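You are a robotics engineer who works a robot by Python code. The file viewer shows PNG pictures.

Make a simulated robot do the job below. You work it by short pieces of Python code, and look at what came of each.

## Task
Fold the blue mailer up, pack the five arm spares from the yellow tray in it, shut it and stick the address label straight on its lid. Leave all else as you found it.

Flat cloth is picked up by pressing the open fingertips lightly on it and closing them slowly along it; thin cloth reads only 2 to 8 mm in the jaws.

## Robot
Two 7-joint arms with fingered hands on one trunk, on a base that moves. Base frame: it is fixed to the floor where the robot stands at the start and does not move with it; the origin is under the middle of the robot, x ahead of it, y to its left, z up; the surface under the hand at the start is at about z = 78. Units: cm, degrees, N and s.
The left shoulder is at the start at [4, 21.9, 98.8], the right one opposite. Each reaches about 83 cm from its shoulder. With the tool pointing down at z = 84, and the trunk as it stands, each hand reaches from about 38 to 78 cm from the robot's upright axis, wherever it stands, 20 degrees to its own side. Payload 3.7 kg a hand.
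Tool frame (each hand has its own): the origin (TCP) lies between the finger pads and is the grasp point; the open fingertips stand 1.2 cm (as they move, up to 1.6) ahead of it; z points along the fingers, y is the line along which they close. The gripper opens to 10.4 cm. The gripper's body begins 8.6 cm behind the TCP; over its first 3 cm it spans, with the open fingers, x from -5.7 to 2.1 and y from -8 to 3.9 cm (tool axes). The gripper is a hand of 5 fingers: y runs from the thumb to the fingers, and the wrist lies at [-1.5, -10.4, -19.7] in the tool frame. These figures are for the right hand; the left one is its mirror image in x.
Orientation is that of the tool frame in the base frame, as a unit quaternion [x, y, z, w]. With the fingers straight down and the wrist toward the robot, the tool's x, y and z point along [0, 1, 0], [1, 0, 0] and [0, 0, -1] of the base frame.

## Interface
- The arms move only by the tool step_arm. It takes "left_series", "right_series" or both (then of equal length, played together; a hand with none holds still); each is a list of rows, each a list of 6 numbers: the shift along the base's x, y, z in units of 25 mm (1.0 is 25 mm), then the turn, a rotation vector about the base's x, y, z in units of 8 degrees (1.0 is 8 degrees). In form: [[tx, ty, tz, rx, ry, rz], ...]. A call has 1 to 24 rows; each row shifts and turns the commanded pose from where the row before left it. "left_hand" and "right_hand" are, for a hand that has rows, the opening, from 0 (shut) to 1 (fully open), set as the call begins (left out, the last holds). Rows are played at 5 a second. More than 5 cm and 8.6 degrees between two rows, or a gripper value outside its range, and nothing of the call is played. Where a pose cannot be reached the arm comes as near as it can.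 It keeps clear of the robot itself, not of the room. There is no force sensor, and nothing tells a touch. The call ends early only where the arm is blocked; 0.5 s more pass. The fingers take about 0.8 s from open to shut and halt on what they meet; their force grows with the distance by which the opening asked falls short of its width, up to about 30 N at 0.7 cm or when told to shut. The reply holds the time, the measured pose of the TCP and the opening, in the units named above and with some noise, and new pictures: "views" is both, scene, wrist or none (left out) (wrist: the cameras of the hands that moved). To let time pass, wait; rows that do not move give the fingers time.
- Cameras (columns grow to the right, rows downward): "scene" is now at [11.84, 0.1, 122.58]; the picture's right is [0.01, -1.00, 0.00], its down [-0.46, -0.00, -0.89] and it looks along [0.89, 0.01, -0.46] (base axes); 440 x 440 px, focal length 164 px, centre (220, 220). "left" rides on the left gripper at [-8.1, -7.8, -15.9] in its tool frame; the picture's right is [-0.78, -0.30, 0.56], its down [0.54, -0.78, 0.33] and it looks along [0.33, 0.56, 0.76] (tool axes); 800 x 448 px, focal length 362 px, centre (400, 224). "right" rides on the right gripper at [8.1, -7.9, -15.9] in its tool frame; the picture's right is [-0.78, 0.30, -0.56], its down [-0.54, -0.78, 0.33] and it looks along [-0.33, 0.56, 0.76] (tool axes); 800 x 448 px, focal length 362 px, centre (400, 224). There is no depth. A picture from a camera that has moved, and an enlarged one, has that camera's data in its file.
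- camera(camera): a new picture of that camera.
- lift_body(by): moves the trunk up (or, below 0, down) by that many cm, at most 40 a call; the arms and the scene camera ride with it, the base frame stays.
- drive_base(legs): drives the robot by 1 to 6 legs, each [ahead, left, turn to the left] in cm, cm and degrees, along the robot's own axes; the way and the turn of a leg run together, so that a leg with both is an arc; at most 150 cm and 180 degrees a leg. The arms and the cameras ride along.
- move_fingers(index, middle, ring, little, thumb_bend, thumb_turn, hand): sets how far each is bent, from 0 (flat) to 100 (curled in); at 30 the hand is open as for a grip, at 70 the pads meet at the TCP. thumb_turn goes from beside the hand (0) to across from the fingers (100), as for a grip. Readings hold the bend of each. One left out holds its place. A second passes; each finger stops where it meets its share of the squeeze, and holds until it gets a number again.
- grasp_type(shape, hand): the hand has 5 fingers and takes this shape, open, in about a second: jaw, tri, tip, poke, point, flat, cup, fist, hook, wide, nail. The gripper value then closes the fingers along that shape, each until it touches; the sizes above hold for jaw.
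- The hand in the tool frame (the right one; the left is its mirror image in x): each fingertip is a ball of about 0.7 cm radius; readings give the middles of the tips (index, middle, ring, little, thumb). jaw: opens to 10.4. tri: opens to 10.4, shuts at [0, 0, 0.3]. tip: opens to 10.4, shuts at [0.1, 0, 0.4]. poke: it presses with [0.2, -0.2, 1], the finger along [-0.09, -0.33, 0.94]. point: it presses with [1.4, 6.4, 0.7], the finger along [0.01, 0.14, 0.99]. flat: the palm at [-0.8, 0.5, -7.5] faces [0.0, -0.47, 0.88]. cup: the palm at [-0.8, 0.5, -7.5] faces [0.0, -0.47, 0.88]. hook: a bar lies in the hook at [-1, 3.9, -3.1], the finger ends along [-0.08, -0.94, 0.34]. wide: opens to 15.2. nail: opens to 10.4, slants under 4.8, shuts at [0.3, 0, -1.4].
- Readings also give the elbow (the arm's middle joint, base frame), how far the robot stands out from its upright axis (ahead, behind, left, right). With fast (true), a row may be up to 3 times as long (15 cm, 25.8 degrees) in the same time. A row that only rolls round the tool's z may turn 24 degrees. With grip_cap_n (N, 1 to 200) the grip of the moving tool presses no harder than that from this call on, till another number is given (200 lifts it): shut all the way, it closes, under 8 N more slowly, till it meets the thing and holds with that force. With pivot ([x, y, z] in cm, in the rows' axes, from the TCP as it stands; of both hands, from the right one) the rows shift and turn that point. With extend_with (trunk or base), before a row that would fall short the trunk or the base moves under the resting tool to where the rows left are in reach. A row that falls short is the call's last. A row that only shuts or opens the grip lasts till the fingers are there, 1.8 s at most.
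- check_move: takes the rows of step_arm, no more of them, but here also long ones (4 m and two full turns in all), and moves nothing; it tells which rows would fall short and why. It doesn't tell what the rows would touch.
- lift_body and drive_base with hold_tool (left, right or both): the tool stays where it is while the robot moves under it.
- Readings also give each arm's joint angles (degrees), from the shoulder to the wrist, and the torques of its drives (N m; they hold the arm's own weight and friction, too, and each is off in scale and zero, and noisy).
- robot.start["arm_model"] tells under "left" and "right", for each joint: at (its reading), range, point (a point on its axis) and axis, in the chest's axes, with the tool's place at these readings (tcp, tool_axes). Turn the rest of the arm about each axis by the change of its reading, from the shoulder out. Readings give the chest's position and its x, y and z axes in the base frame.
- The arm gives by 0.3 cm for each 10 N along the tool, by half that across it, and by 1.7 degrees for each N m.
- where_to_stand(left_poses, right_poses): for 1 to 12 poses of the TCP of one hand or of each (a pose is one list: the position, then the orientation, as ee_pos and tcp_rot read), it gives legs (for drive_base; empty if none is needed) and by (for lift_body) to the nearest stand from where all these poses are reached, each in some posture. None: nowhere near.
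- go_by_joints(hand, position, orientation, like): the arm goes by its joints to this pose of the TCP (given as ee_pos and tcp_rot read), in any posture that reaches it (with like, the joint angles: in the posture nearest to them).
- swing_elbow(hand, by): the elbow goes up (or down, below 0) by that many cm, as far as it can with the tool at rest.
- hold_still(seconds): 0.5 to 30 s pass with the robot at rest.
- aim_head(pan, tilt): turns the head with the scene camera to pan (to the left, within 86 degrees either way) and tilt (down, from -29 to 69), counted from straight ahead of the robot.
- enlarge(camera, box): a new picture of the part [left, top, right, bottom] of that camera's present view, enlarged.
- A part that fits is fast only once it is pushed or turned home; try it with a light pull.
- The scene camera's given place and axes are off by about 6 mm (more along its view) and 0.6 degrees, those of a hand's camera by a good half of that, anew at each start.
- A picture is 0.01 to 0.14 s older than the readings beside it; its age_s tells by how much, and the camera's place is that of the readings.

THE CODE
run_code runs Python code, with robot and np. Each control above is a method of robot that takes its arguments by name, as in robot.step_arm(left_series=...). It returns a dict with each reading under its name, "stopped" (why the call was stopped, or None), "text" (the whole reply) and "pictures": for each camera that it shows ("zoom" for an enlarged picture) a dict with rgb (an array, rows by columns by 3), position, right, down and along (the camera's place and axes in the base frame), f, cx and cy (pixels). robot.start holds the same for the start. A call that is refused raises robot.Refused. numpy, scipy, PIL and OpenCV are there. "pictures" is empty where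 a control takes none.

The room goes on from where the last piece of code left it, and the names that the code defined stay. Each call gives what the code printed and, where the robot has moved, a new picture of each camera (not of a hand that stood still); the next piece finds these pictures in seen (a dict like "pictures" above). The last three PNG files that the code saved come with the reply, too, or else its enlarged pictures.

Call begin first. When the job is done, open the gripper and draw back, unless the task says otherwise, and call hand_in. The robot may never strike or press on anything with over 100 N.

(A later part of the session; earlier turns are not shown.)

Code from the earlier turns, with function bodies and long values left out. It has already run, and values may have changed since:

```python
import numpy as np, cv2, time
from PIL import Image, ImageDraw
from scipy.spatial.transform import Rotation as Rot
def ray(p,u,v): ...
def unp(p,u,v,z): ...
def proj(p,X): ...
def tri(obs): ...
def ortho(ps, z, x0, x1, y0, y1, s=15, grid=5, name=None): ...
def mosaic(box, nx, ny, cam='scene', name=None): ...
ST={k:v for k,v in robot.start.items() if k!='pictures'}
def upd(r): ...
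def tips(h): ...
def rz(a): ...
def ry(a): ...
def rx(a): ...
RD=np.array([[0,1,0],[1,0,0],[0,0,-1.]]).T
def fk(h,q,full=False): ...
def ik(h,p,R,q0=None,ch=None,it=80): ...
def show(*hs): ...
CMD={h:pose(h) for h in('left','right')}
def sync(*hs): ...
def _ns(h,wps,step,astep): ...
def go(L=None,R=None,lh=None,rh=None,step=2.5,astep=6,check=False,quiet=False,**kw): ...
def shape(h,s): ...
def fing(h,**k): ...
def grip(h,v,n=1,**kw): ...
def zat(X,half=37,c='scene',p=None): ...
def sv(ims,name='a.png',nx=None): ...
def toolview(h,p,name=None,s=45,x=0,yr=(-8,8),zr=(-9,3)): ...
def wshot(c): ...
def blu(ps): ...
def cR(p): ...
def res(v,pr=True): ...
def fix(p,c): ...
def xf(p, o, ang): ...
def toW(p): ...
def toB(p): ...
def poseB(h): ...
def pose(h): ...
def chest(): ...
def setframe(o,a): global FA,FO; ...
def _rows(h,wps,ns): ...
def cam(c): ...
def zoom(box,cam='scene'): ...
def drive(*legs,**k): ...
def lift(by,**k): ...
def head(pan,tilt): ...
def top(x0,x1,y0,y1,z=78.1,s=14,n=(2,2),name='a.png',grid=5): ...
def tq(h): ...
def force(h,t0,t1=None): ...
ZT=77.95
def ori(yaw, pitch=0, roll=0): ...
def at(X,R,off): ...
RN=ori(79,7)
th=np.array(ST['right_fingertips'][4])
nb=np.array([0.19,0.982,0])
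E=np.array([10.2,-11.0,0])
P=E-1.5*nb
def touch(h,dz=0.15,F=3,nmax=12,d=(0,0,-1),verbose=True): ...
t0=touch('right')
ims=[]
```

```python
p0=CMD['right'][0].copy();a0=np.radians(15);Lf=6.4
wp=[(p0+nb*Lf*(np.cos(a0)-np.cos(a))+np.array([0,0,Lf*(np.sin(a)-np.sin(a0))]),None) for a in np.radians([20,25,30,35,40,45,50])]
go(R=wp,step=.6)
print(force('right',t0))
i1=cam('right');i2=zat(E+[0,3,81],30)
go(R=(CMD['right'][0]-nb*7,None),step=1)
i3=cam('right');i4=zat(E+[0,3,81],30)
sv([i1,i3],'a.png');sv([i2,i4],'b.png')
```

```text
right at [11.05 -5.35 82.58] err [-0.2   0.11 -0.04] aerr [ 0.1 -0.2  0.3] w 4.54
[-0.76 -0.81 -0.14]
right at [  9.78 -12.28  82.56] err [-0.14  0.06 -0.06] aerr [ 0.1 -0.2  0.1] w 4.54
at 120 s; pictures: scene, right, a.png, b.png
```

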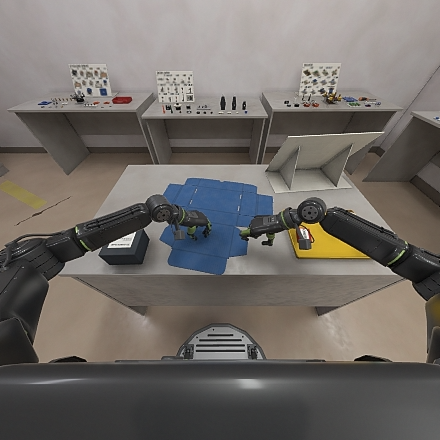

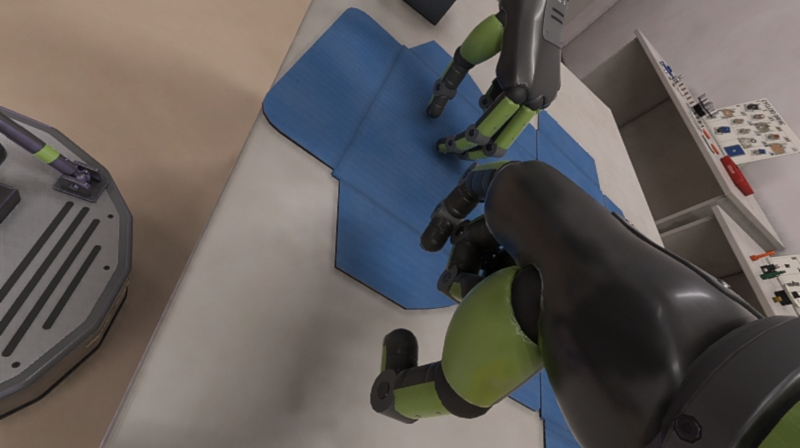

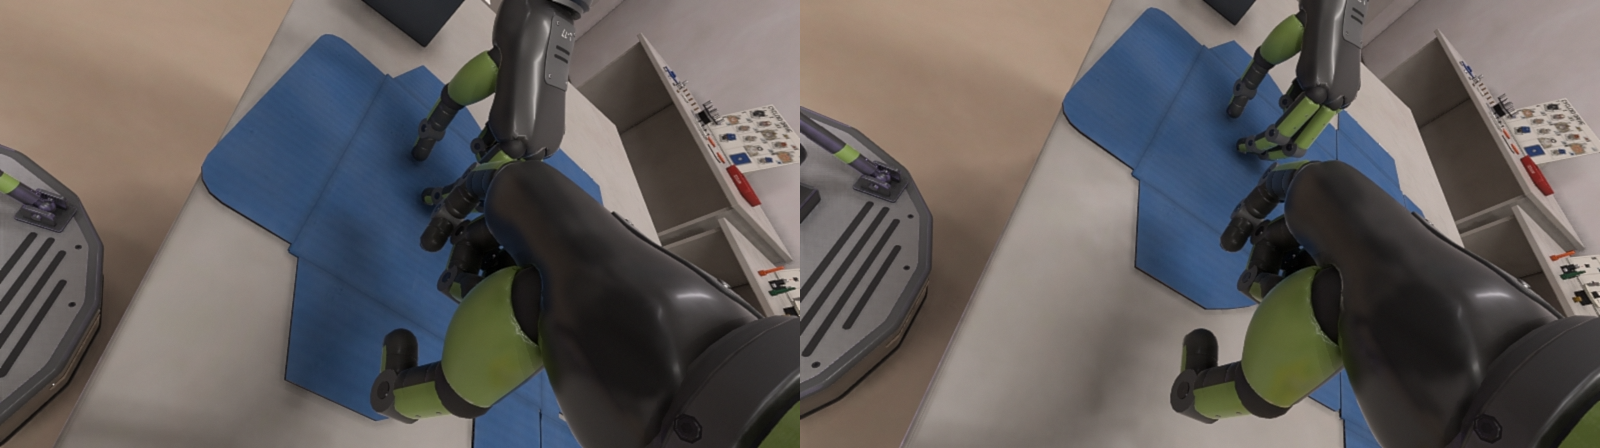

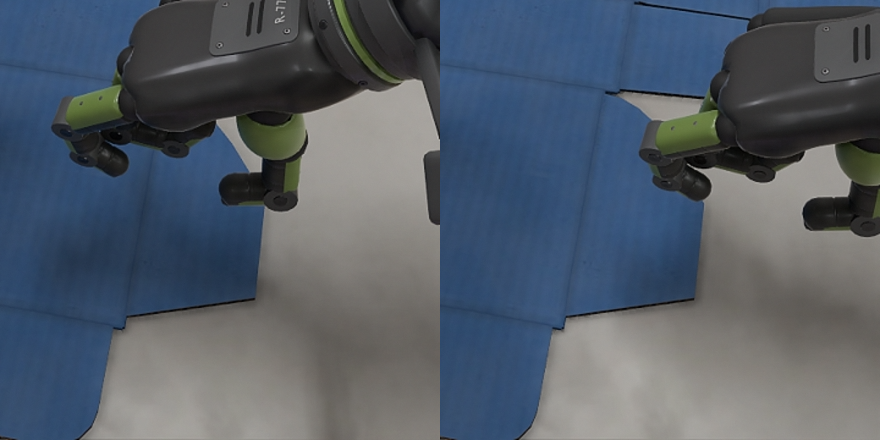

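```python
TH=0.3
# panels: name -> (parent, hinge point, hinge axis (positive = fold up), outline in flat blank coords (a,b))
def mir(o): return [(a,-b) for a,b in o]
PAN={'base':(None,None,None,[(7.95,12.4),(7.95,-12.4),(-7.9,-12.4),(-7.9,12.4)]),
 'front':('base',(7.95,0),(0,-1,0),[(7.95,12.05),(15.25,12.05),(15.25,-12.05),(7.95,-12.05)]),
 'back':('base',(-7.9,0),(0,1,0),[(-7.9,12.05),(-15.2,12.05),(-15.2,-12.05),(-7.9,-12.05)]),
 'lid':('back',(-15.2,0),(0,1,0),[(-15.2,11.2),(-30.65,11.2),(-30.65,-11.2),(-15.2,-11.2)]),
 'tuck':('lid',(-30.65,0),(0,1,0),[(-30.65,10.75),(-35.4,10.75),(-36.7,10.1),(-37.3,8.7),(-37.3,-8.7),(-36.7,-10.1),(-35.4,-10.75),(-30.65,-10.75)])}
for sfx,sg in(('P',1),('M',-1)):
    f=(lambda o:o) if sg>0 else mir;ax=(sg,0,0)
    PAN['fe'+sfx]=('front',(0,12.05*sg),ax,f([(8.3,12.05),(8.4,19.5),(13.5,19.5),(14.7,17),(15.05,12.05)]))
    PAN['be'+sfx]=('back',(0,12.05*sg),ax,f([(-8.2,12.05),(-8.3,19.5),(-13.5,19.5),(-14.6,17),(-15,12.05)]))
    PAN['out'+sfx]=('base',(0,12.4*sg),ax,f([(8.05,12.4),(8.05,19.65),(-7.95,19.65),(-7.95,12.4)]))
    PAN['str'+sfx]=('out'+sfx,(0,19.65*sg),ax,f([(7.7,19.65),(7.7,20.35),(-7.65,20.35),(-7.65,19.65)]))
    PAN['inn'+sfx]=('str'+sfx,(0,20.35*sg),ax,f([(7.7,20.35),(7.4,27.45),(-7.3,27.45),(-7.65,20.35)]))
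    PAN['dust'+sfx]=('lid',(0,11.2*sg),ax,f([(-15.5,11.2),(-15.6,12.3),(-16.3,13.7),(-19,16),(-21.9,17.6),(-27.75,17.6),(-30.05,11.2)]))
BX=dict(x=37.,y=1.6,th=-11.,z=ZT+0.2)
def pT(n,B):
    par,hp,ax,_=PAN[n]
    if par is None: return rz(B['th'])@ry(B.get('py',0))@rx(B.get('px',0)),np.array([B['x'],B['y'],B['z']])
    R,t=pT(par,B);Rh=Rot.from_rotvec(np.radians(B.get(n,0))*np.array(ax,float)).as_matrix();hp=np.array([*hp,0.])
    return R@Rh,t+R@(hp-Rh@hp)
def bp(n,a,b,c=0,B=None):
    R,t=pT(n,B or BX);return R@np.array([a,b,c],float)+t
def poly(n,B,c=0):
    R,t=pT(n,B);return np.array([[a,b,c] for a,b in PAN[n][3]])@R.T+t
SLOT=[(4.2,11.65),(-4.2,11.65),(4.2,-11.65),(-4.2,-11.65)]
def over(p,B=None,names=None,k=1):
    B=B or BX;I=Image.fromarray(p['rgb']);
    if k!=1:I=I.resize((int(I.width*k),int(I.height*k)),Image.BICUBIC)
    d=ImageDraw.Draw(I)
    for n in names or PAN:
        P=poly(n,B)
        if ((P-p['position'])@p['along']).min()<1:continue
        uv=proj(p,P)*k;d.line([tuple(x) for x in uv]+[tuple(uv[0])],fill=(255,255,0))
    for a,b in SLOT:
        uv=proj(p,[bp('base',a-1.6,b,.1,B),bp('base',a+1.6,b,.1,B)])*k;d.line([tuple(x) for x in uv],fill=(255,0,0))
    return I
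def bigview(X0,X1=None,n=2,c='scene',k=None,pad=0):
    # one stitched enlarged picture round the given points
    p=cam(c);uv=proj(p,np.array(X0,float).reshape(-1,3));l,t=uv.min(0)-pad;r_,b=uv.max(0)+pad;h,w=p['rgb'].shape[:2]
    l,t,r_,b=max(l,0),max(t,0),min(r_,w),min(b,h)
    k=k or min(6,900/(r_-l),800/(b-t));W_,H_=int((r_-l)*k),int((b-t)*k)
    q=dict(p);q['f']=p['f']*k;q['cx']=(p['cx']-l)*k;q['cy']=(p['cy']-t)*k
    out=cv2.warpAffine(p['rgb'],np.array([[k,0,-l*k+.5*k-.5],[0,k,-t*k+.5*k-.5]]),(W_,H_),flags=cv2.INTER_CUBIC)
    tw,th_=w/k,h/k;nx=int(np.ceil((r_-l)/(tw-2)));ny=int(np.ceil((b-t)/(th_-2)))
    for i in range(nx):
        for j in range(ny):
            a=int(np.clip(l+i*(tw-2)-1,0,w-tw-1));bb=int(np.clip(t+j*(th_-2)-1,0,h-th_-1));z=zoom([a,bb,a+np.ceil(tw)+1,bb+np.ceil(th_)+1],c);s=q['f']/z['f']
            A=np.array([[s,0,q['cx']-s*z['cx']+.5*s-.5],[0,s,q['cy']-s*z['cy']+.5*s-.5]])
            im=cv2.warpAffine(z['rgb'],A,(W_,H_),flags=cv2.INTER_CUBIC,borderMode=cv2.BORDER_REPLICATE);m=cv2.warpAffine(np.ones(z['rgb'].shape[:2],np.uint8),A,(W_,H_),flags=cv2.INTER_NEAREST)>0
            out[m]=im[m]
    q['rgb']=out;return q
def bluemask(p):
    a=p['rgb'].astype(float);return (a[...,2]-a[...,0])>0.3*a[...,2]+4
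def silfit(ps,free,B=None,verbose=True):
    # fit by silhouette: blue against light table; dark (hands) pixels are ignored
    from scipy.optimize import minimize
    B=dict(B or BX);D=[]
    for p in (ps if isinstance(ps,list) else [ps]):
        bm=bluemask(p);a=p['rgb'].astype(float);tb=(~bm)&(a.min(2)>75)
        D.append((p,cv2.GaussianBlur(bm.astype(np.float32)-tb.astype(np.float32),(0,0),1)))
    def cost(v):
        B2=dict(B,**dict(zip(free,v)));c=0
        for p,S in D:
            m=np.zeros(S.shape,np.uint8)
            for n in PAN:
                P=poly(n,B2,.1)
                if ((P-p['position'])@p['along']).min()<1:continue
                cv2.fillPoly(m,[np.round((proj(p,P)-.5)*16).astype(np.int32)],255,cv2.LINE_AA,4)
            c-=(S*m).sum()/255
        return c
    v=np.array([B.get(k,0) for k in free],float)
    for sc in(1,.3):
        st=np.array([(1 if k in'xyz' else 2 if k=='th' else 10) for k in free])*sc
        v=minimize(cost,v,method='Nelder-Mead',options=dict(initial_simplex=np.vstack([v,v+np.diag(st)]),xatol=.02,fatol=1,maxfev=150*len(v))).x
    B.update({k:round(float(x),2) for k,x in zip(free,v)})
    if verbose:print({k:B[k] for k in free})
    return B
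def boxview(pad=12,B=None,c='scene',k=None):
    return bigview(np.vstack([poly(n,B or BX) for n in PAN]),pad=pad,c=c,k=k)
go(R=([10,-20,92],None))
q=boxview();BX=silfit(q,['x','y','th']);sv(over(q))
```

```text
right at [  9.85 -20.01  91.88] err [-0.15 -0.01 -0.12] aerr [ 0.1 -0.   0.2] w 4.54
{'x': 37.83, 'y': 2.03, 'th': -11.19}
at 122 s; pictures: scene, right, a.png
```

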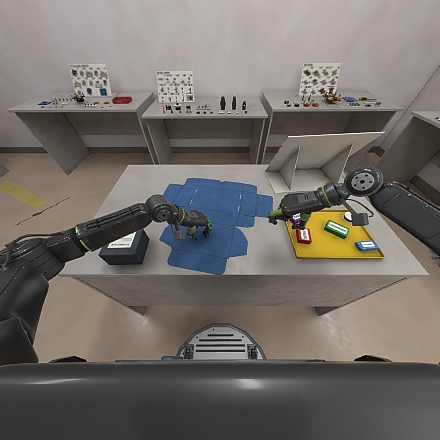

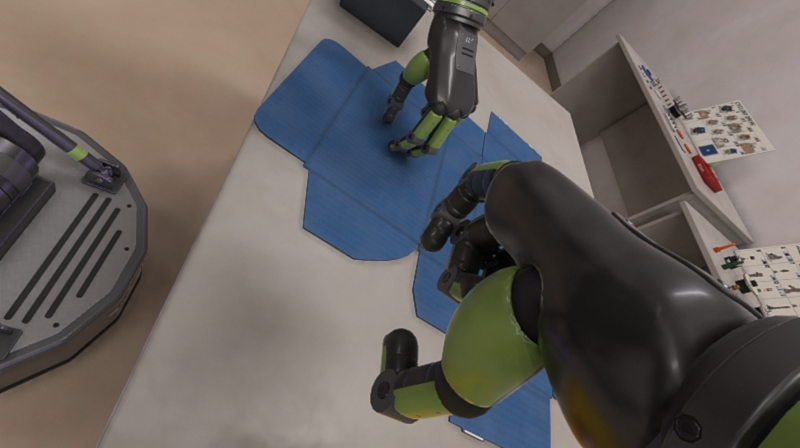

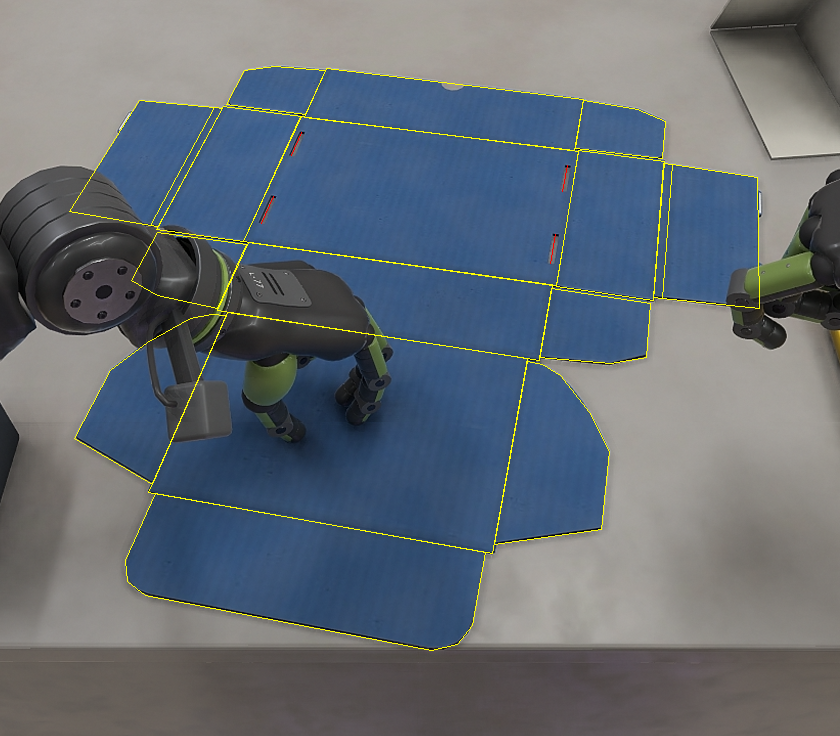

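```python
shape('right','tri');grip('right',0.25)
RRr=ori(45)
go(R=[([29,-6,90],RRr),([29,-6,80.5],RRr)])
go(R=([29,-6,79.2],RRr),L=([15,8,79.2],None),step=.5)
def slide(x,y,th,hs=('left','right'),step=1.0,astep=3,**k):
    n=max(1,int(abs(th-BX['th'])/6+.999));W={h:[] for h in hs};c0=np.array([BX['x'],BX['y'],0])
    for i in range(1,n+1):
        f=i/n;c=c0+f*(np.array([x,y,0])-c0);R=rz(f*(th-BX['th']))
        for h in hs:W[h].append((c+R@(CMD[h][0]-c0),R@CMD[h][1]))
    ok=go(L=W.get('left'),R=W.get('right'),step=step,astep=astep,**k)
    if ok:BX.update(x=x,y=y,th=th)
slide(30.0,3,0)
q=boxview();BX=silfit(q,['x','y','th']);sv(over(q))
```

```text
right tri [31.0, 35.0, 95.0, 96.0, 32.0, 97.0] [[0.7, 5.68, 0.24], [-0.91, 5.27, 0.47], [-2.55, -0.74, -5.48], [-3.71, -0.93, -6.22], [0.07, -5.72, 0.23]]
right w 2.36 [60.0, 60.0, 95.0, 96.0, 62.0, 100.0] [[0.86, 1.99, 0.4], [-0.82, 1.97, 0.41], [-2.55, -0.74, -5.48], [-3.62, -0.77, -6.14], [-0.01, -2.07, 0.25]]
right at [28.9  -5.97 80.46] err [-0.1   0.03 -0.04] aerr [-0.  -0.1  0.2] w 2.49
left at [15.    8.06 79.47] err [-0.    0.06  0.27] aerr [ 0.1  0.  -0.1] w 2.63
right at [28.9  -5.94 79.55] err [-0.1   0.06  0.35] aerr [-0.1 -0.2  0.2] w 2.48
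left at [ 6.49  4.49 79.41] err [0.04 0.06 0.21] aerr [ 0.1 -0.2 -0.3] w 2.53
right at [22.84 -6.33 79.47] err [-0.06  0.26  0.27] aerr [ 0.2 -0.1 -0.1] w 2.64
{'x': 35.1, 'y': 1.84, 'th': -8.01}
at 133 s; pictures: scene, right, left, a.png
```

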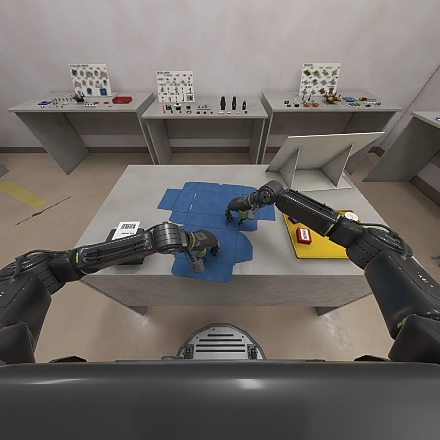

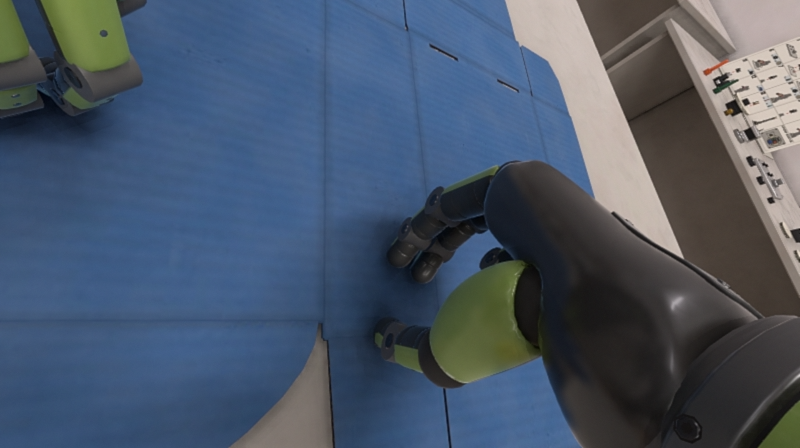

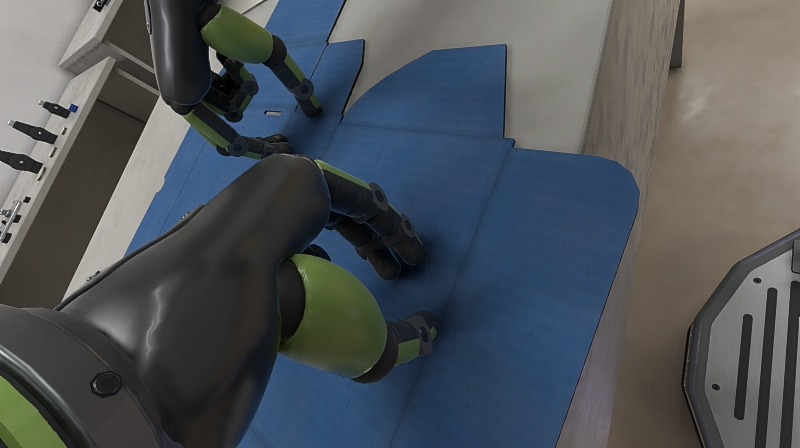

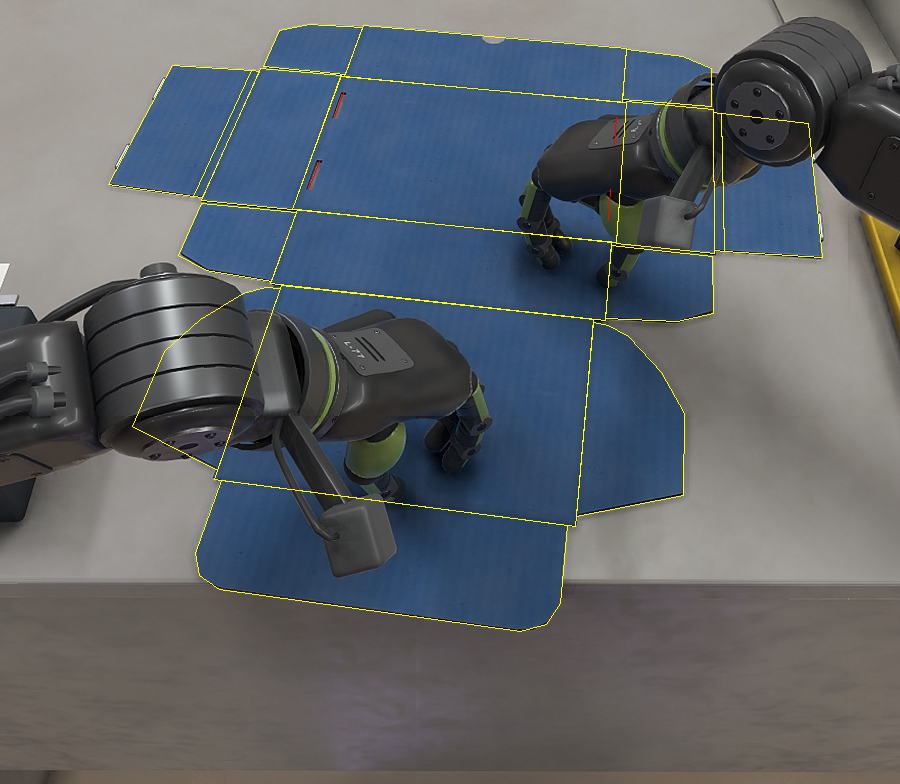

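```python
go(L=[(CMD['left'][0]+[0,0,6],None),([10,22,98],None)],R=(CMD['right'][0]+[0,0,6],None))
shape('right','wide');grip('right',1,n=2)
RW=ori(45)
go(R=([26,1,80],RW))
print(tips('right'))
go(R=([26,1,78.4],RW),step=.5)
t0=touch('right',dz=.2,F=6)
print(tips('right'))
slide(30.0,3,0,hs=['right'])
q=boxview();BX=silfit(q,['x','y','th']);sv(over(q))
```

```text
left at [10.22 22.14 97.84] err [ 0.22  0.14 -0.16] aerr [ 0.  -0.1 -0.3] w 2.59
right at [22.81 -6.61 85.19] err [-0.08 -0.02 -0.01] aerr [ 0.2  0.2 -0.2] w 2.59
right wide [15.0, 19.0, 20.0, 15.0, 0.0, 100.0] [[0.54, 8.24, -1.34], [-1.03, 7.82, -1.02], [-2.73, 7.35, -1.04], [-4.57, 6.9, -2.77], [-0.18, -8.28, -1.31]]
right w 15.16 [14.0, 16.0, 13.0, 0.0, 0.0, 100.0] [[0.56, 8.24, -1.34], [-1.08, 8.31, -1.31], [-2.69, 8.33, -1.75], [-4.54, 7.64, -3.7], [-0.01, -8.4, -1.52]]
right at [25.79  1.09 79.77] err [-0.21  0.09 -0.23] aerr [-0.1 -0.3 -0. ] w 15.16
[[31.22  7.32 81.13]
 [32.43  6.21 81.11]
 [33.58  5.08 81.56]
 [34.26  3.26 83.31]
 [19.85 -4.85 81.27]]
right at [25.96  1.11 78.44] err [-0.04  0.11  0.04] aerr [-0.1 -0.2  0.1] w 15.16
[26.   1.  78.2] [-0.01 -0.01 -0.16] tipz [79.39 79.55] F [-0.9  -1.09  0.61]
[26.  1. 78.] [0.04 0.11 0.05] tipz [79.4  79.56] F [-0.16 -0.16 -0.06]
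[26.   1.  77.8] [-0.08  0.16 -0.02] tipz [79.13 79.29] F [-0.56 -1.33  0.86]
[26.   1.  77.6] [-0.    0.02  0.1 ] tipz [79.07 79.19] F [-0.34 -0.09  0.31]
[26.   1.  77.4] [-0.03  0.13  0.12] tipz [78.92 78.98] F [ 0.01 -0.47  3.88]
[26.   1.  77.2] [-0.    0.15  0.3 ] tipz [78.91 78.95] F [-0.99 -1.12  5.84]
[26.  1. 77.] [0.1  0.14 0.54] tipz [78.99 79.  ] F [-1.65 -1.74  9.24]
[[31.51  7.36 78.99]
 [32.77  6.29 79.03]
 [33.87  5.12 79.4 ]
 [34.55  3.29 81.14]
 [20.22 -4.77 79.  ]]
right at [21.25  1.15 77.44] err [0.14 0.25 0.44] aerr [ 0.3 -0.7 -0.1] w 15.18
{'x': 34.67, 'y': 1.67, 'th': -8.34}
at 147 s; pictures: scene, right, left, a.png
```

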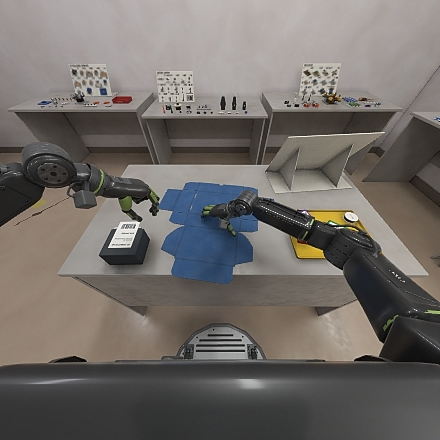

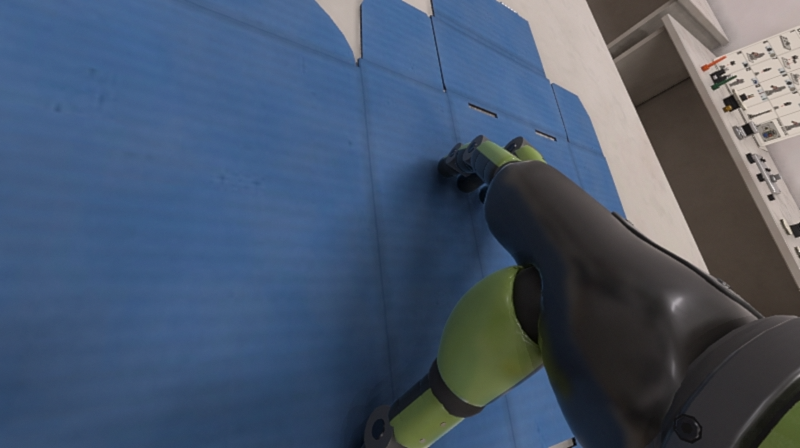

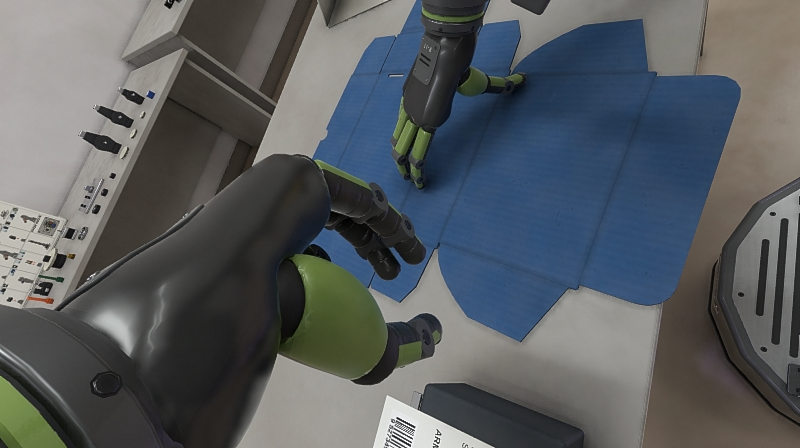

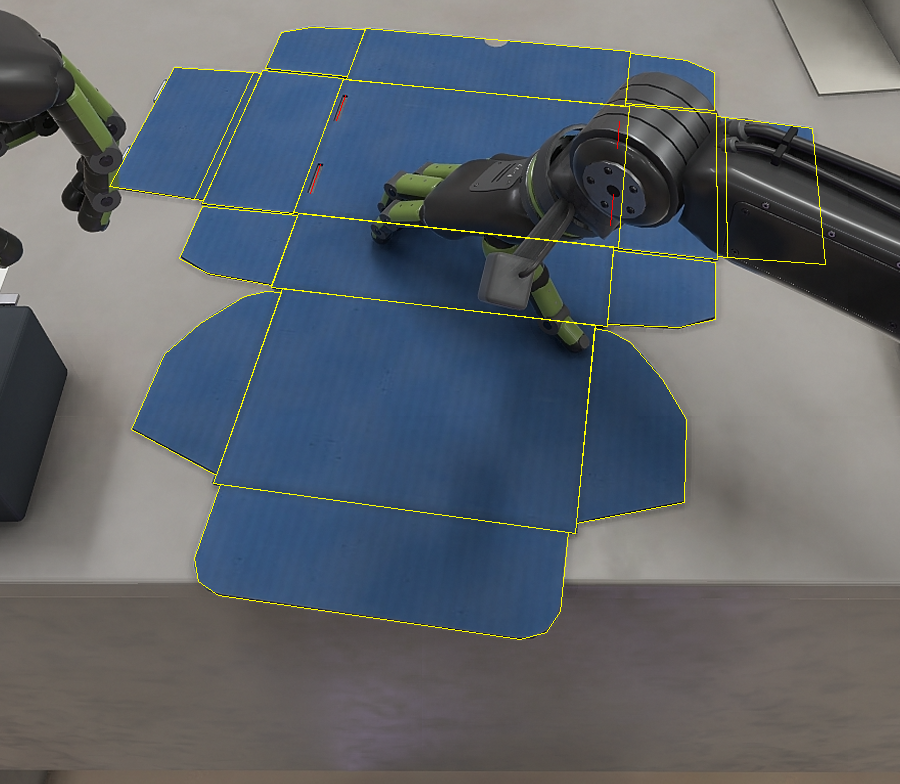

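```python
for d in([-1,0,0],[-1,0,0],[1,0,0],[1,0,0],[0,1,0],[0,1,0],[0,-1,0],[0,-1,0]):
    go(R=(CMD['right'][0]+np.array(d)*.8,None),quiet=True);print(d,force('right',t0),pose('right')[0]-CMD['right'][0])
go(R=(CMD['right'][0]+[0,0,2],None),quiet=True)
for d in([-1,0,0],[1,0,0],[0,1,0],[0,-1,0]):
    go(R=(CMD['right'][0]+np.array(d)*.8,None),quiet=True);print('free',d,force('right',t0))
go(R=([15,-15,95],None))
q=boxview();BX=silfit(q,['x','y','th']);show()
```

```text
[-1, 0, 0] [3.86 0.67 9.09] [0.11 0.2  0.51]
[-1, 0, 0] [ 4.35  0.31 10.83] [0.11 0.27 0.53]
[1, 0, 0] [-2.84 -0.58 11.72] [-0.19  0.27  0.59]
[1, 0, 0] [-2.4   0.67 10.18] [-0.09  0.37  0.59]
[0, 1, 0] [-2.11 -3.27 11.73] [ 0.19 -0.04  0.44]
[0, 1, 0] [ 2.08 -2.72  9.93] [ 0.11 -0.13  0.41]
[0, -1, 0] [2.39 1.75 9.21] [0.1  0.21 0.47]
[0, -1, 0] [0.61 2.55 8.78] [-0.06  0.28  0.49]
free [-1, 0, 0] [-0.04  0.58  0.54]
free [1, 0, 0] [-0.11 -0.04  0.1 ]
free [0, 1, 0] [0.39 0.49 0.49]
free [0, -1, 0] [-0.09 -0.11  0.52]
right at [ 14.98 -14.95  94.93] err [-0.02  0.05 -0.07] aerr [-0.1 -0.1 -0.2] w 15.09
{'x': 34.34, 'y': 1.5, 'th': -8.51}
left p [10.15 21.92 97.7 ] z [-0. -0. -1.] y [ 0.66 -0.76  0.  ] w 2.59 q [ 67  68 -56 120  89 -69   0] elb [27.76, 39.98, 109.84]
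right p [ 14.98 -14.95  94.93] z [ 0. -0. -1.] y [ 0.6  0.8 -0. ] w 15.09 q [ 69  52 -61 110  81 -68   0] elb [25.4, -56.97, 107.21]
at 159 s; pictures: scene, right, 262_zoom.png, 263_zoom.png, 264_zoom.png
```

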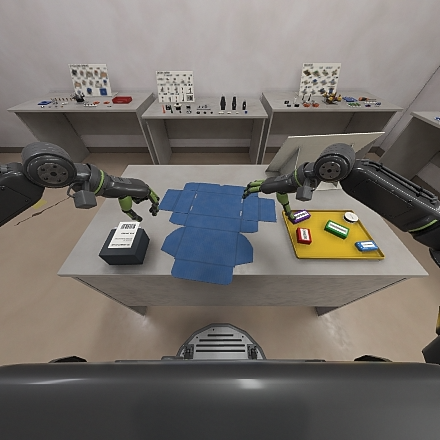

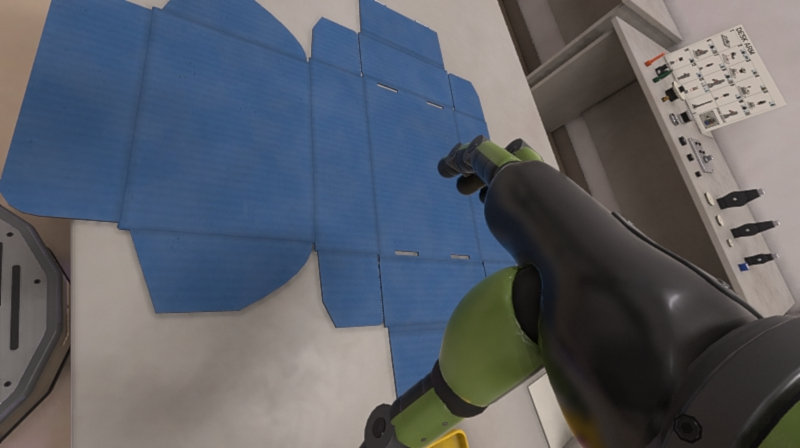

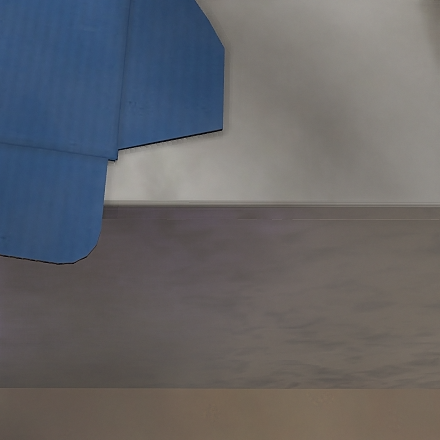

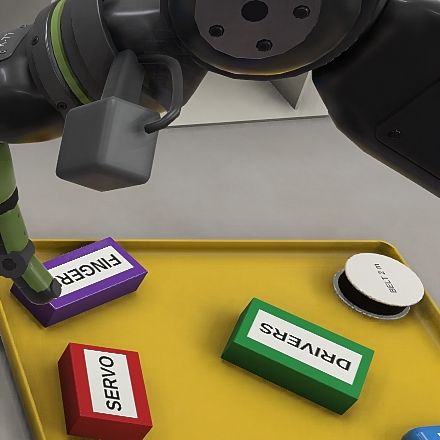

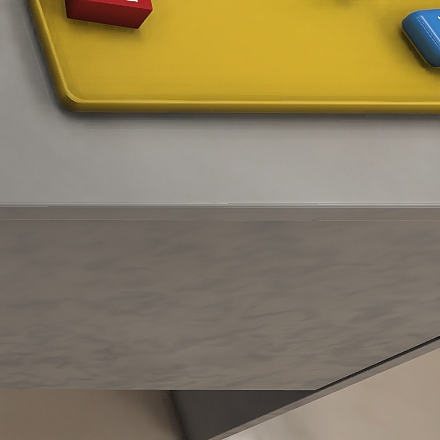

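```python
shape('right','flat');
RF=ori(45,12)
T=np.array(ST['right_fingertips']);m=T[1]
go(R=[at([27,2,88],RF,m),at([27,2,80.5],RF,m)])
print(tips('right'))
go(R=at([27,2,79.4],RF,m),step=.5)
t0=touch('right',dz=.25,F=5)
print(tips('right'))
for d in([-1,0,0],[-1,0,0],[-1,0,0]):
    go(R=(CMD['right'][0]+np.array(d)*1,None),quiet=True);print(d,force('right',t0),pose('right')[0]-CMD['right'][0])
q=boxview();BX=silfit(q,['x','y','th']);sv(over(q))
```

```text
right flat [0.0, 2.0, 1.0, 0.0, 32.0, 17.0] [[1.0, 9.58, -2.37], [-1.1, 10.44, -1.65], [-3.17, 9.6, -2.3], [-5.44, 7.65, -3.62], [5.39, 4.9, -4.61]]
right at [19.34 -4.31 76.72] err [ 0.1  -0.11  0.  ] aerr [ 0.  -0.1  0.3] w 9.56
[[24.75  2.75 81.17]
 [27.14  1.98 80.81]
 [28.03 -0.27 81.11]
 [27.89 -3.55 81.54]
 [19.76  1.83 82.44]]
right at [19.12 -4.2  75.55] err [-0.12  0.   -0.07] aerr [ 0.1 -0.   0.3] w 9.56
[19.24 -4.2  75.37] [-0.09 -0.11 -0.11] tipz [79.72 80.99] F [-0.98 -0.96  0.69]
[19.24 -4.2  75.12] [-0.02 -0.14  0.08] tipz [79.66 80.93] F [-0.35 -0.32  0.41]
[19.24 -4.2  74.87] [-0.08 -0.07 -0.11] tipz [79.23 80.48] F [-0.2  -0.17  0.1 ]
[19.24 -4.2  74.62] [-0.21  0.03 -0.06] tipz [79.05 80.3 ] F [ 1.81  1.41 -0.23]
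[19.24 -4.2  74.37] [-0.09 -0.07  0.1 ] tipz [79.02 80.24] F [-1.66 -1.8   4.64]
[19.24 -4.2  74.12] [ 0.03 -0.01  0.29] tipz [79.   80.19] F [-0.16 -0.6   4.89]
[19.24 -4.2  73.87] [-0.03  0.06  0.33] tipz [78.8  80.01] F [ 0.52 -0.07  6.45]
[[24.56  2.95 78.8 ]
 [26.92  2.17 78.87]
 [27.85 -0.03 78.79]
 [27.72 -3.38 79.3 ]
 [19.53  1.91 80.01]]
[-1, 0, 0] [6.2  2.07 3.69] [0.23 0.25 0.39]
[-1, 0, 0] [6.38 1.94 9.24] [0.26 0.25 0.53]
[-1, 0, 0] [5.56 1.35 7.38] [0.23 0.17 0.43]
{'x': 33.37, 'y': 1.48, 'th': -8.78}
at 171 s; pictures: scene, right, a.png
```

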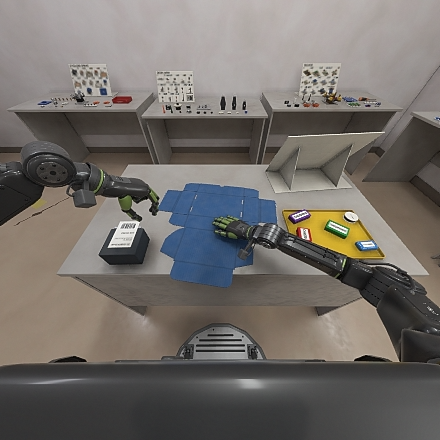

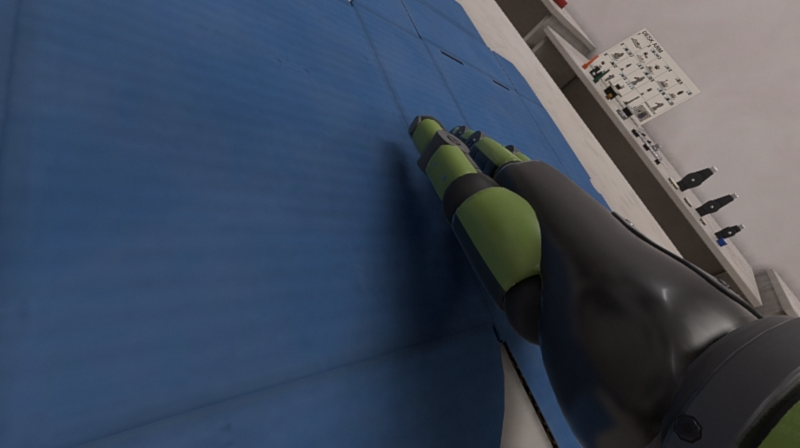

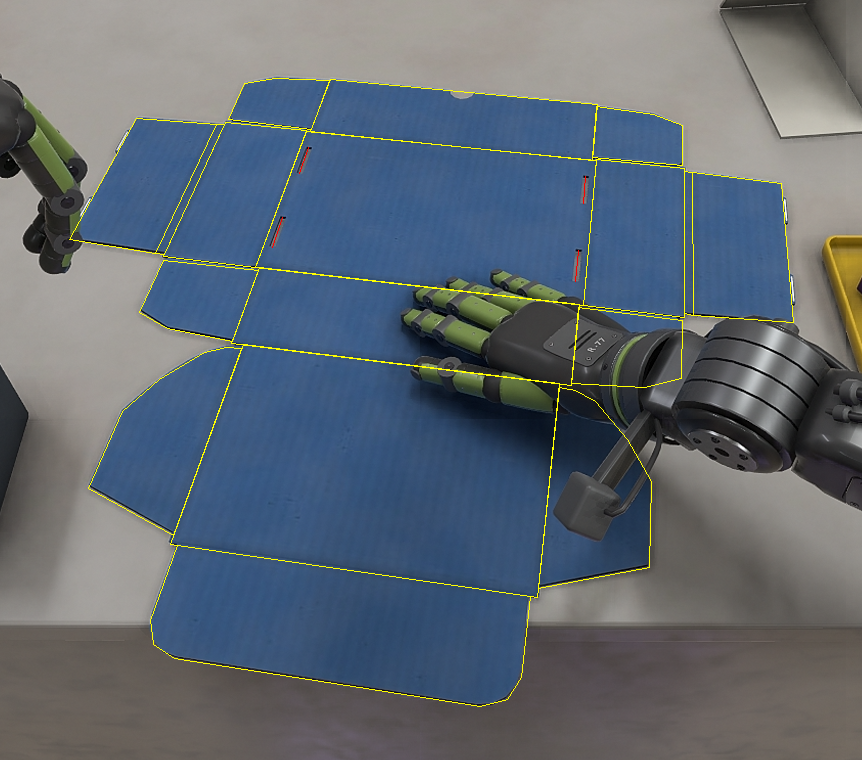

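```python
go(R=(CMD['right'][0]+[0,0,12],ori(45)))
PL=bp('lid',-22,6.5);print(PL)
go(L=[([PL[0],PL[1],90],ori(-90)),([PL[0],PL[1],80.5],ori(-90))])
go(L=([PL[0],PL[1],79.15],None),step=.5)
shape('right','nail');grip('right',0.44,n=3)
fing('right',index=0,middle=0,ring=0,little=0)
th=np.array(ST['right_fingertips'][4])
RS=ori(15,15)
P=bp('tuck',-39.5,-6);print(P)
go(R=[at([P[0],P[1],88],RS,th)],check=True)
go(R=[at([P[0],P[1],88],RS,th)])
print(tips('right'));show('right')
```

```text
right at [16.06 -3.93 85.63] err [-0.18  0.27 -0.24] aerr [-0.1 -0.1 -0. ] w 0.0
[12.62 11.26 78.15]
left at [12.66 11.11 80.38] err [ 0.04 -0.15 -0.12] aerr [ 0.1 -0.1  0. ] w 2.59
left at [12.62 11.19 79.52] err [ 0.   -0.07  0.37] aerr [ 0.2 -0.2  0. ] w 2.78
right nail [31.0, 90.0, 92.0, 91.0, 32.0, 89.0] [[0.06, 5.94, 0.13], [-0.92, -0.37, -4.22], [-2.51, -0.72, -5.09], [-3.75, -0.89, -5.4], [0.99, -5.39, 0.32]]
right w 4.55 [61.0, 93.0, 95.0, 96.0, 39.0, 100.0] [[0.03, 3.05, -1.31], [-0.83, -0.4, -4.72], [-2.41, -0.71, -5.45], [-3.61, -0.84, -6.08], [0.09, -3.08, -1.52]]
right [35.0, 76.0, 78.0, 80.0, 39.0, 100.0] [[0.85, 5.62, -0.74], [-0.99, 1.0, -1.86], [-2.59, 0.47, -2.61], [-3.76, 0.1, -3.8], [0.09, -3.08, -1.52]]
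[-6.58  1.58 78.15]
every row is in reach
right fingertips at the last pose, as now bent (base frame): [[40.6, -7.6, 89.4], [36.2, -10.2, 89.4], [35.6, -12.1, 89.9], [35.2, -13.2, 90.9], [32.1, -9.8, 87.9]]
right at [-3.33  2.48 87.23] err [-0.02  0.11 -0.1 ] aerr [0.  0.2 0.3] w 11.23
[[ 4.63  5.93 92.02]
 [ 4.93  3.64 90.36]
 [ 4.5   1.4  90.44]
 [ 3.2  -0.85 91.57]
 [-6.6   1.67 87.91]]
right p [-3.33  2.48 87.23] z [ 0.25  0.07 -0.97] y [0.93 0.25 0.26] w 11.23 q [  39   13  -85  142  -10 -115   69] elb [27.48, -38.34, 89.5]
at 184 s; pictures: scene, right, left
```

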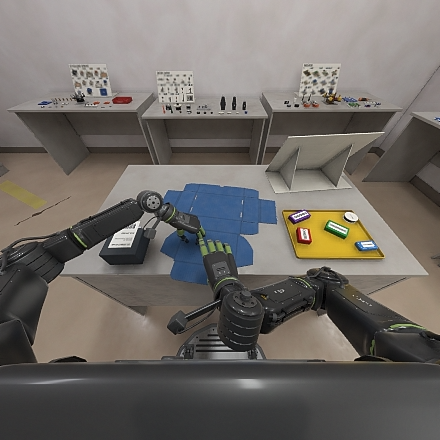

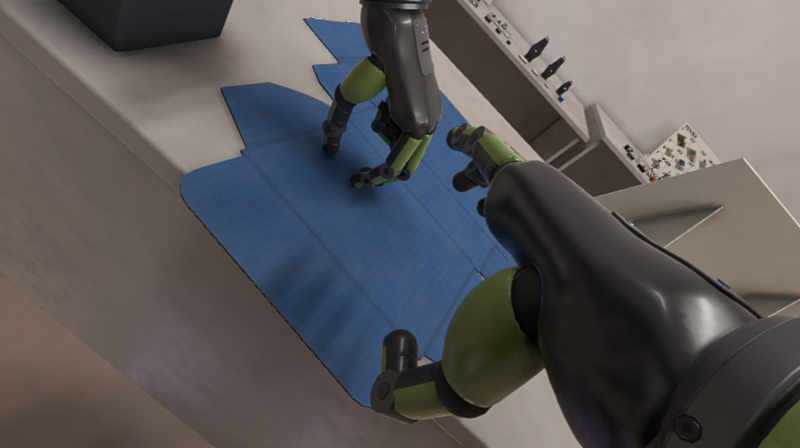

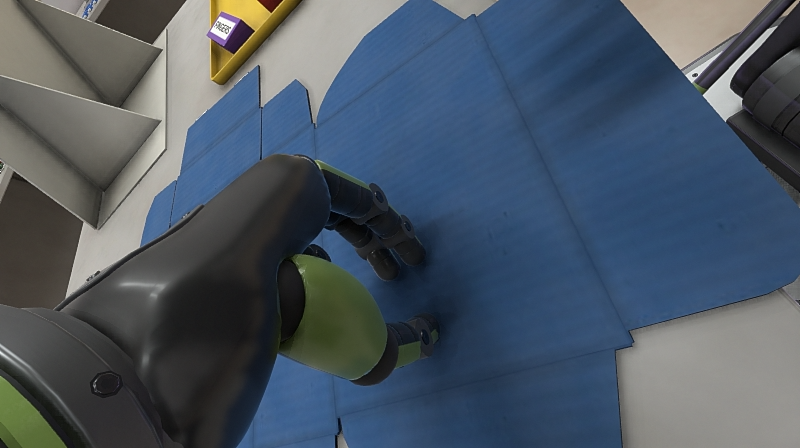

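```python
go(L=(CMD['left'][0]+[0,0,2],None))
drive([-10,0,0],hold_tool='both')
show()
go(L=([PL[0],PL[1],79.15],ori(-90)),step=.5)
RS=ori(10,22);th=np.array(ST['right_fingertips'][4]);print(ST['right_fingertips'])
go(R=[at([P[0],P[1],86],RS,th),at([P[0],P[1],76.8],RS,th)],step=1.5)
print(tips('right'))
def under(n,a,b,ang,off=0.9,B=None): return bp(n,a,b,-off,dict(B or BX,**{n:ang}))
P2=bp('tuck',-36,-6);go(R=at([P2[0],P2[1],76.8],RS,th),step=1)
t0=tq('right')
for ang in(5,15,30,45):
    go(R=at(under('tuck',-35.8,-6,ang),RS,th),step=.7,quiet=True);print(ang,force('right',t0))
q=boxview();BX['tuck']=45;sv(over(q))
```

```text
left at [12.51 11.39 81.21] err [-0.11  0.13  0.06] aerr [ 0.  -0.1 -0.1] w 2.73
robot [-3.5, -7.96, -5.4] chest W [-42.09   0.06 113.91]
left p [12.66 11.45 81.08] z [ 0.  0. -1.] y [-0. -1.  0.] w 2.67 q [ 63  28 -64  64  96 -72 -64] elb [29.81, 24.28, 101.6]
right p [-3.18  2.53 87.3 ] z [ 0.25  0.07 -0.97] y [0.93 0.26 0.26] w 11.23 q [ 44  18 -72 130   2 -98  64] elb [19.32, -40.0, 92.19]
left at [12.66 11.15 79.48] err [ 0.04 -0.11  0.33] aerr [-0.   0.1  0. ] w 2.68
[[1.24, 9.52, -2.44], [-1.12, 10.58, -2.06], [-3.31, 9.75, -2.36], [-5.35, 7.52, -3.58], [0.09, -3.08, -1.52]]
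right at [-3.2   2.17 76.63] err [-0.    0.08  0.09] aerr [ 0.1 -0.  -0. ] w 11.23
[[ 4.38  4.75 82.47]
 [ 5.9   2.62 82.51]
 [ 5.41  0.31 82.47]
 [ 3.27 -2.14 82.76]
 [-6.59  1.66 76.88]]
right at [ 0.18  1.54 76.47] err [-0.09 -0.01 -0.07] aerr [ 0.2 -0.1 -0. ] w 11.23
5 [-0.86 -0.77 -1.26]
15 [-0.44 -0.69 -3.57]
30 [-3.25 -1.02 -4.34]
45 [-5.86 -1.59 -4.02]
at 196 s; pictures: scene, right, left, a.png
```

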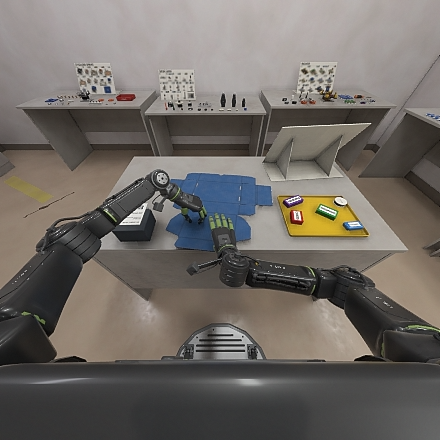

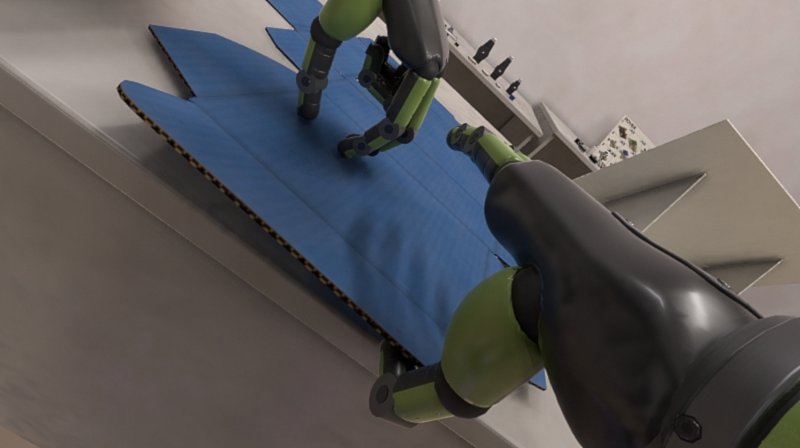

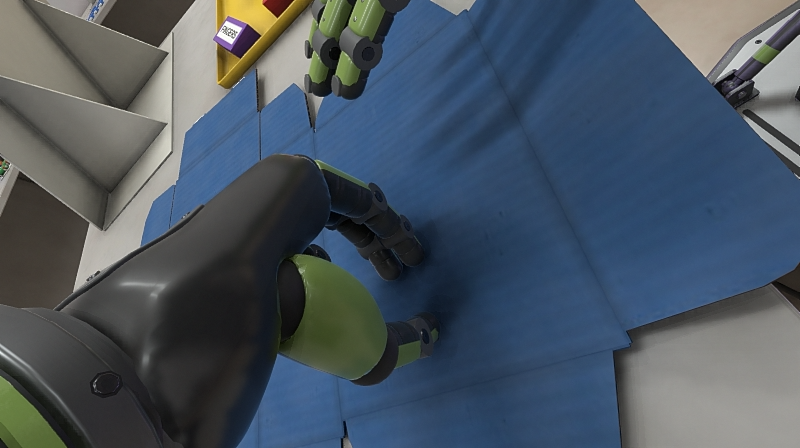

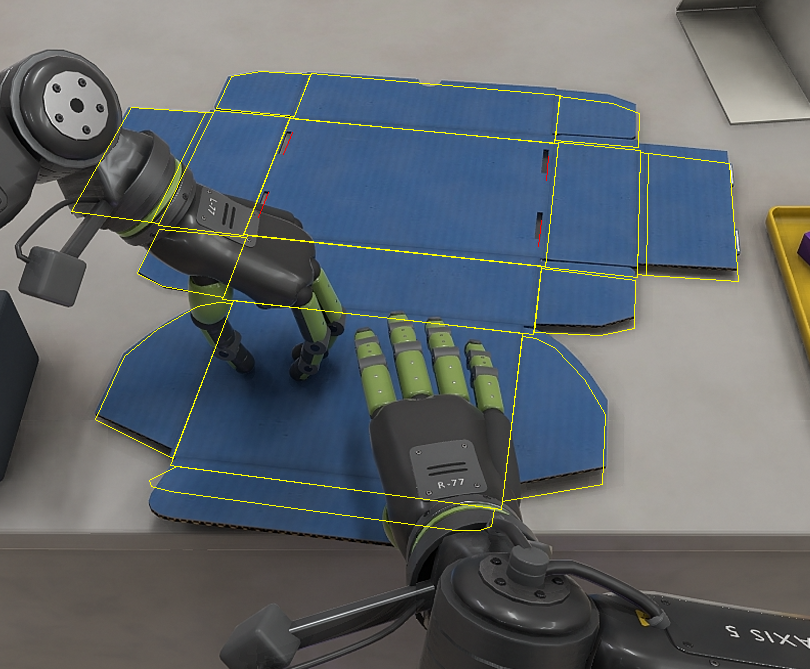

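```python
go(L=(CMD['left'][0]+[0,0,-.3],None))
for ang in(55,65,75,85,95):
    go(R=at(under('tuck',-35.8,-6,ang),RS,th),step=.7,quiet=True);print(ang,force('right',t0),ST['right_fingertips'][4])
i1=cam('right');i2=cam('left')
for ang in(75,55,35):
    go(R=at(under('tuck',-35.8,-6,ang),RS,th),step=.7,quiet=True);print(ang,force('right',t0))
go(R=(CMD['right'][0]+[-5,0,0],None),step=1)
i3=cam('right');i4=cam('left')
BX=silfit([i3,i4,boxview()],['x','y','th','tuck'])
sv([over(i1,dict(BX,tuck=95)),over(i2,dict(BX,tuck=95)),over(i3),over(i4)],nx=2)
```

```text
left at [12.89 10.88 79.83] err [ 0.27 -0.38  0.98] aerr [-0.3 -0.1  0.2] w 2.54
55 [-6.43 -3.17 -4.38] [0.05, -3.33, -1.32]
65 [-7.24 -3.26 -4.28] [0.05, -3.33, -1.32]
75 [-7.96 -3.52 -3.8 ] [0.2, -3.28, -1.48]
85 [-9.46 -3.51 -3.5 ] [0.2, -3.28, -1.48]
95 [-7.04 -2.   -2.38] [0.06, -3.1, -1.39]
75 [-2.78 -0.89 -1.79]
55 [-1.54 -0.01 -1.03]
35 [-3.26 -2.01  1.42]
right at [-4.03  1.31 80.12] err [ 0.1  -0.15  0.01] aerr [ 0.2 -0.1 -0.2] w 11.27
{'x': 34.81, 'y': 3.49, 'th': -3.55, 'tuck': 43.76}
at 206 s; pictures: scene, right, left, a.png
```

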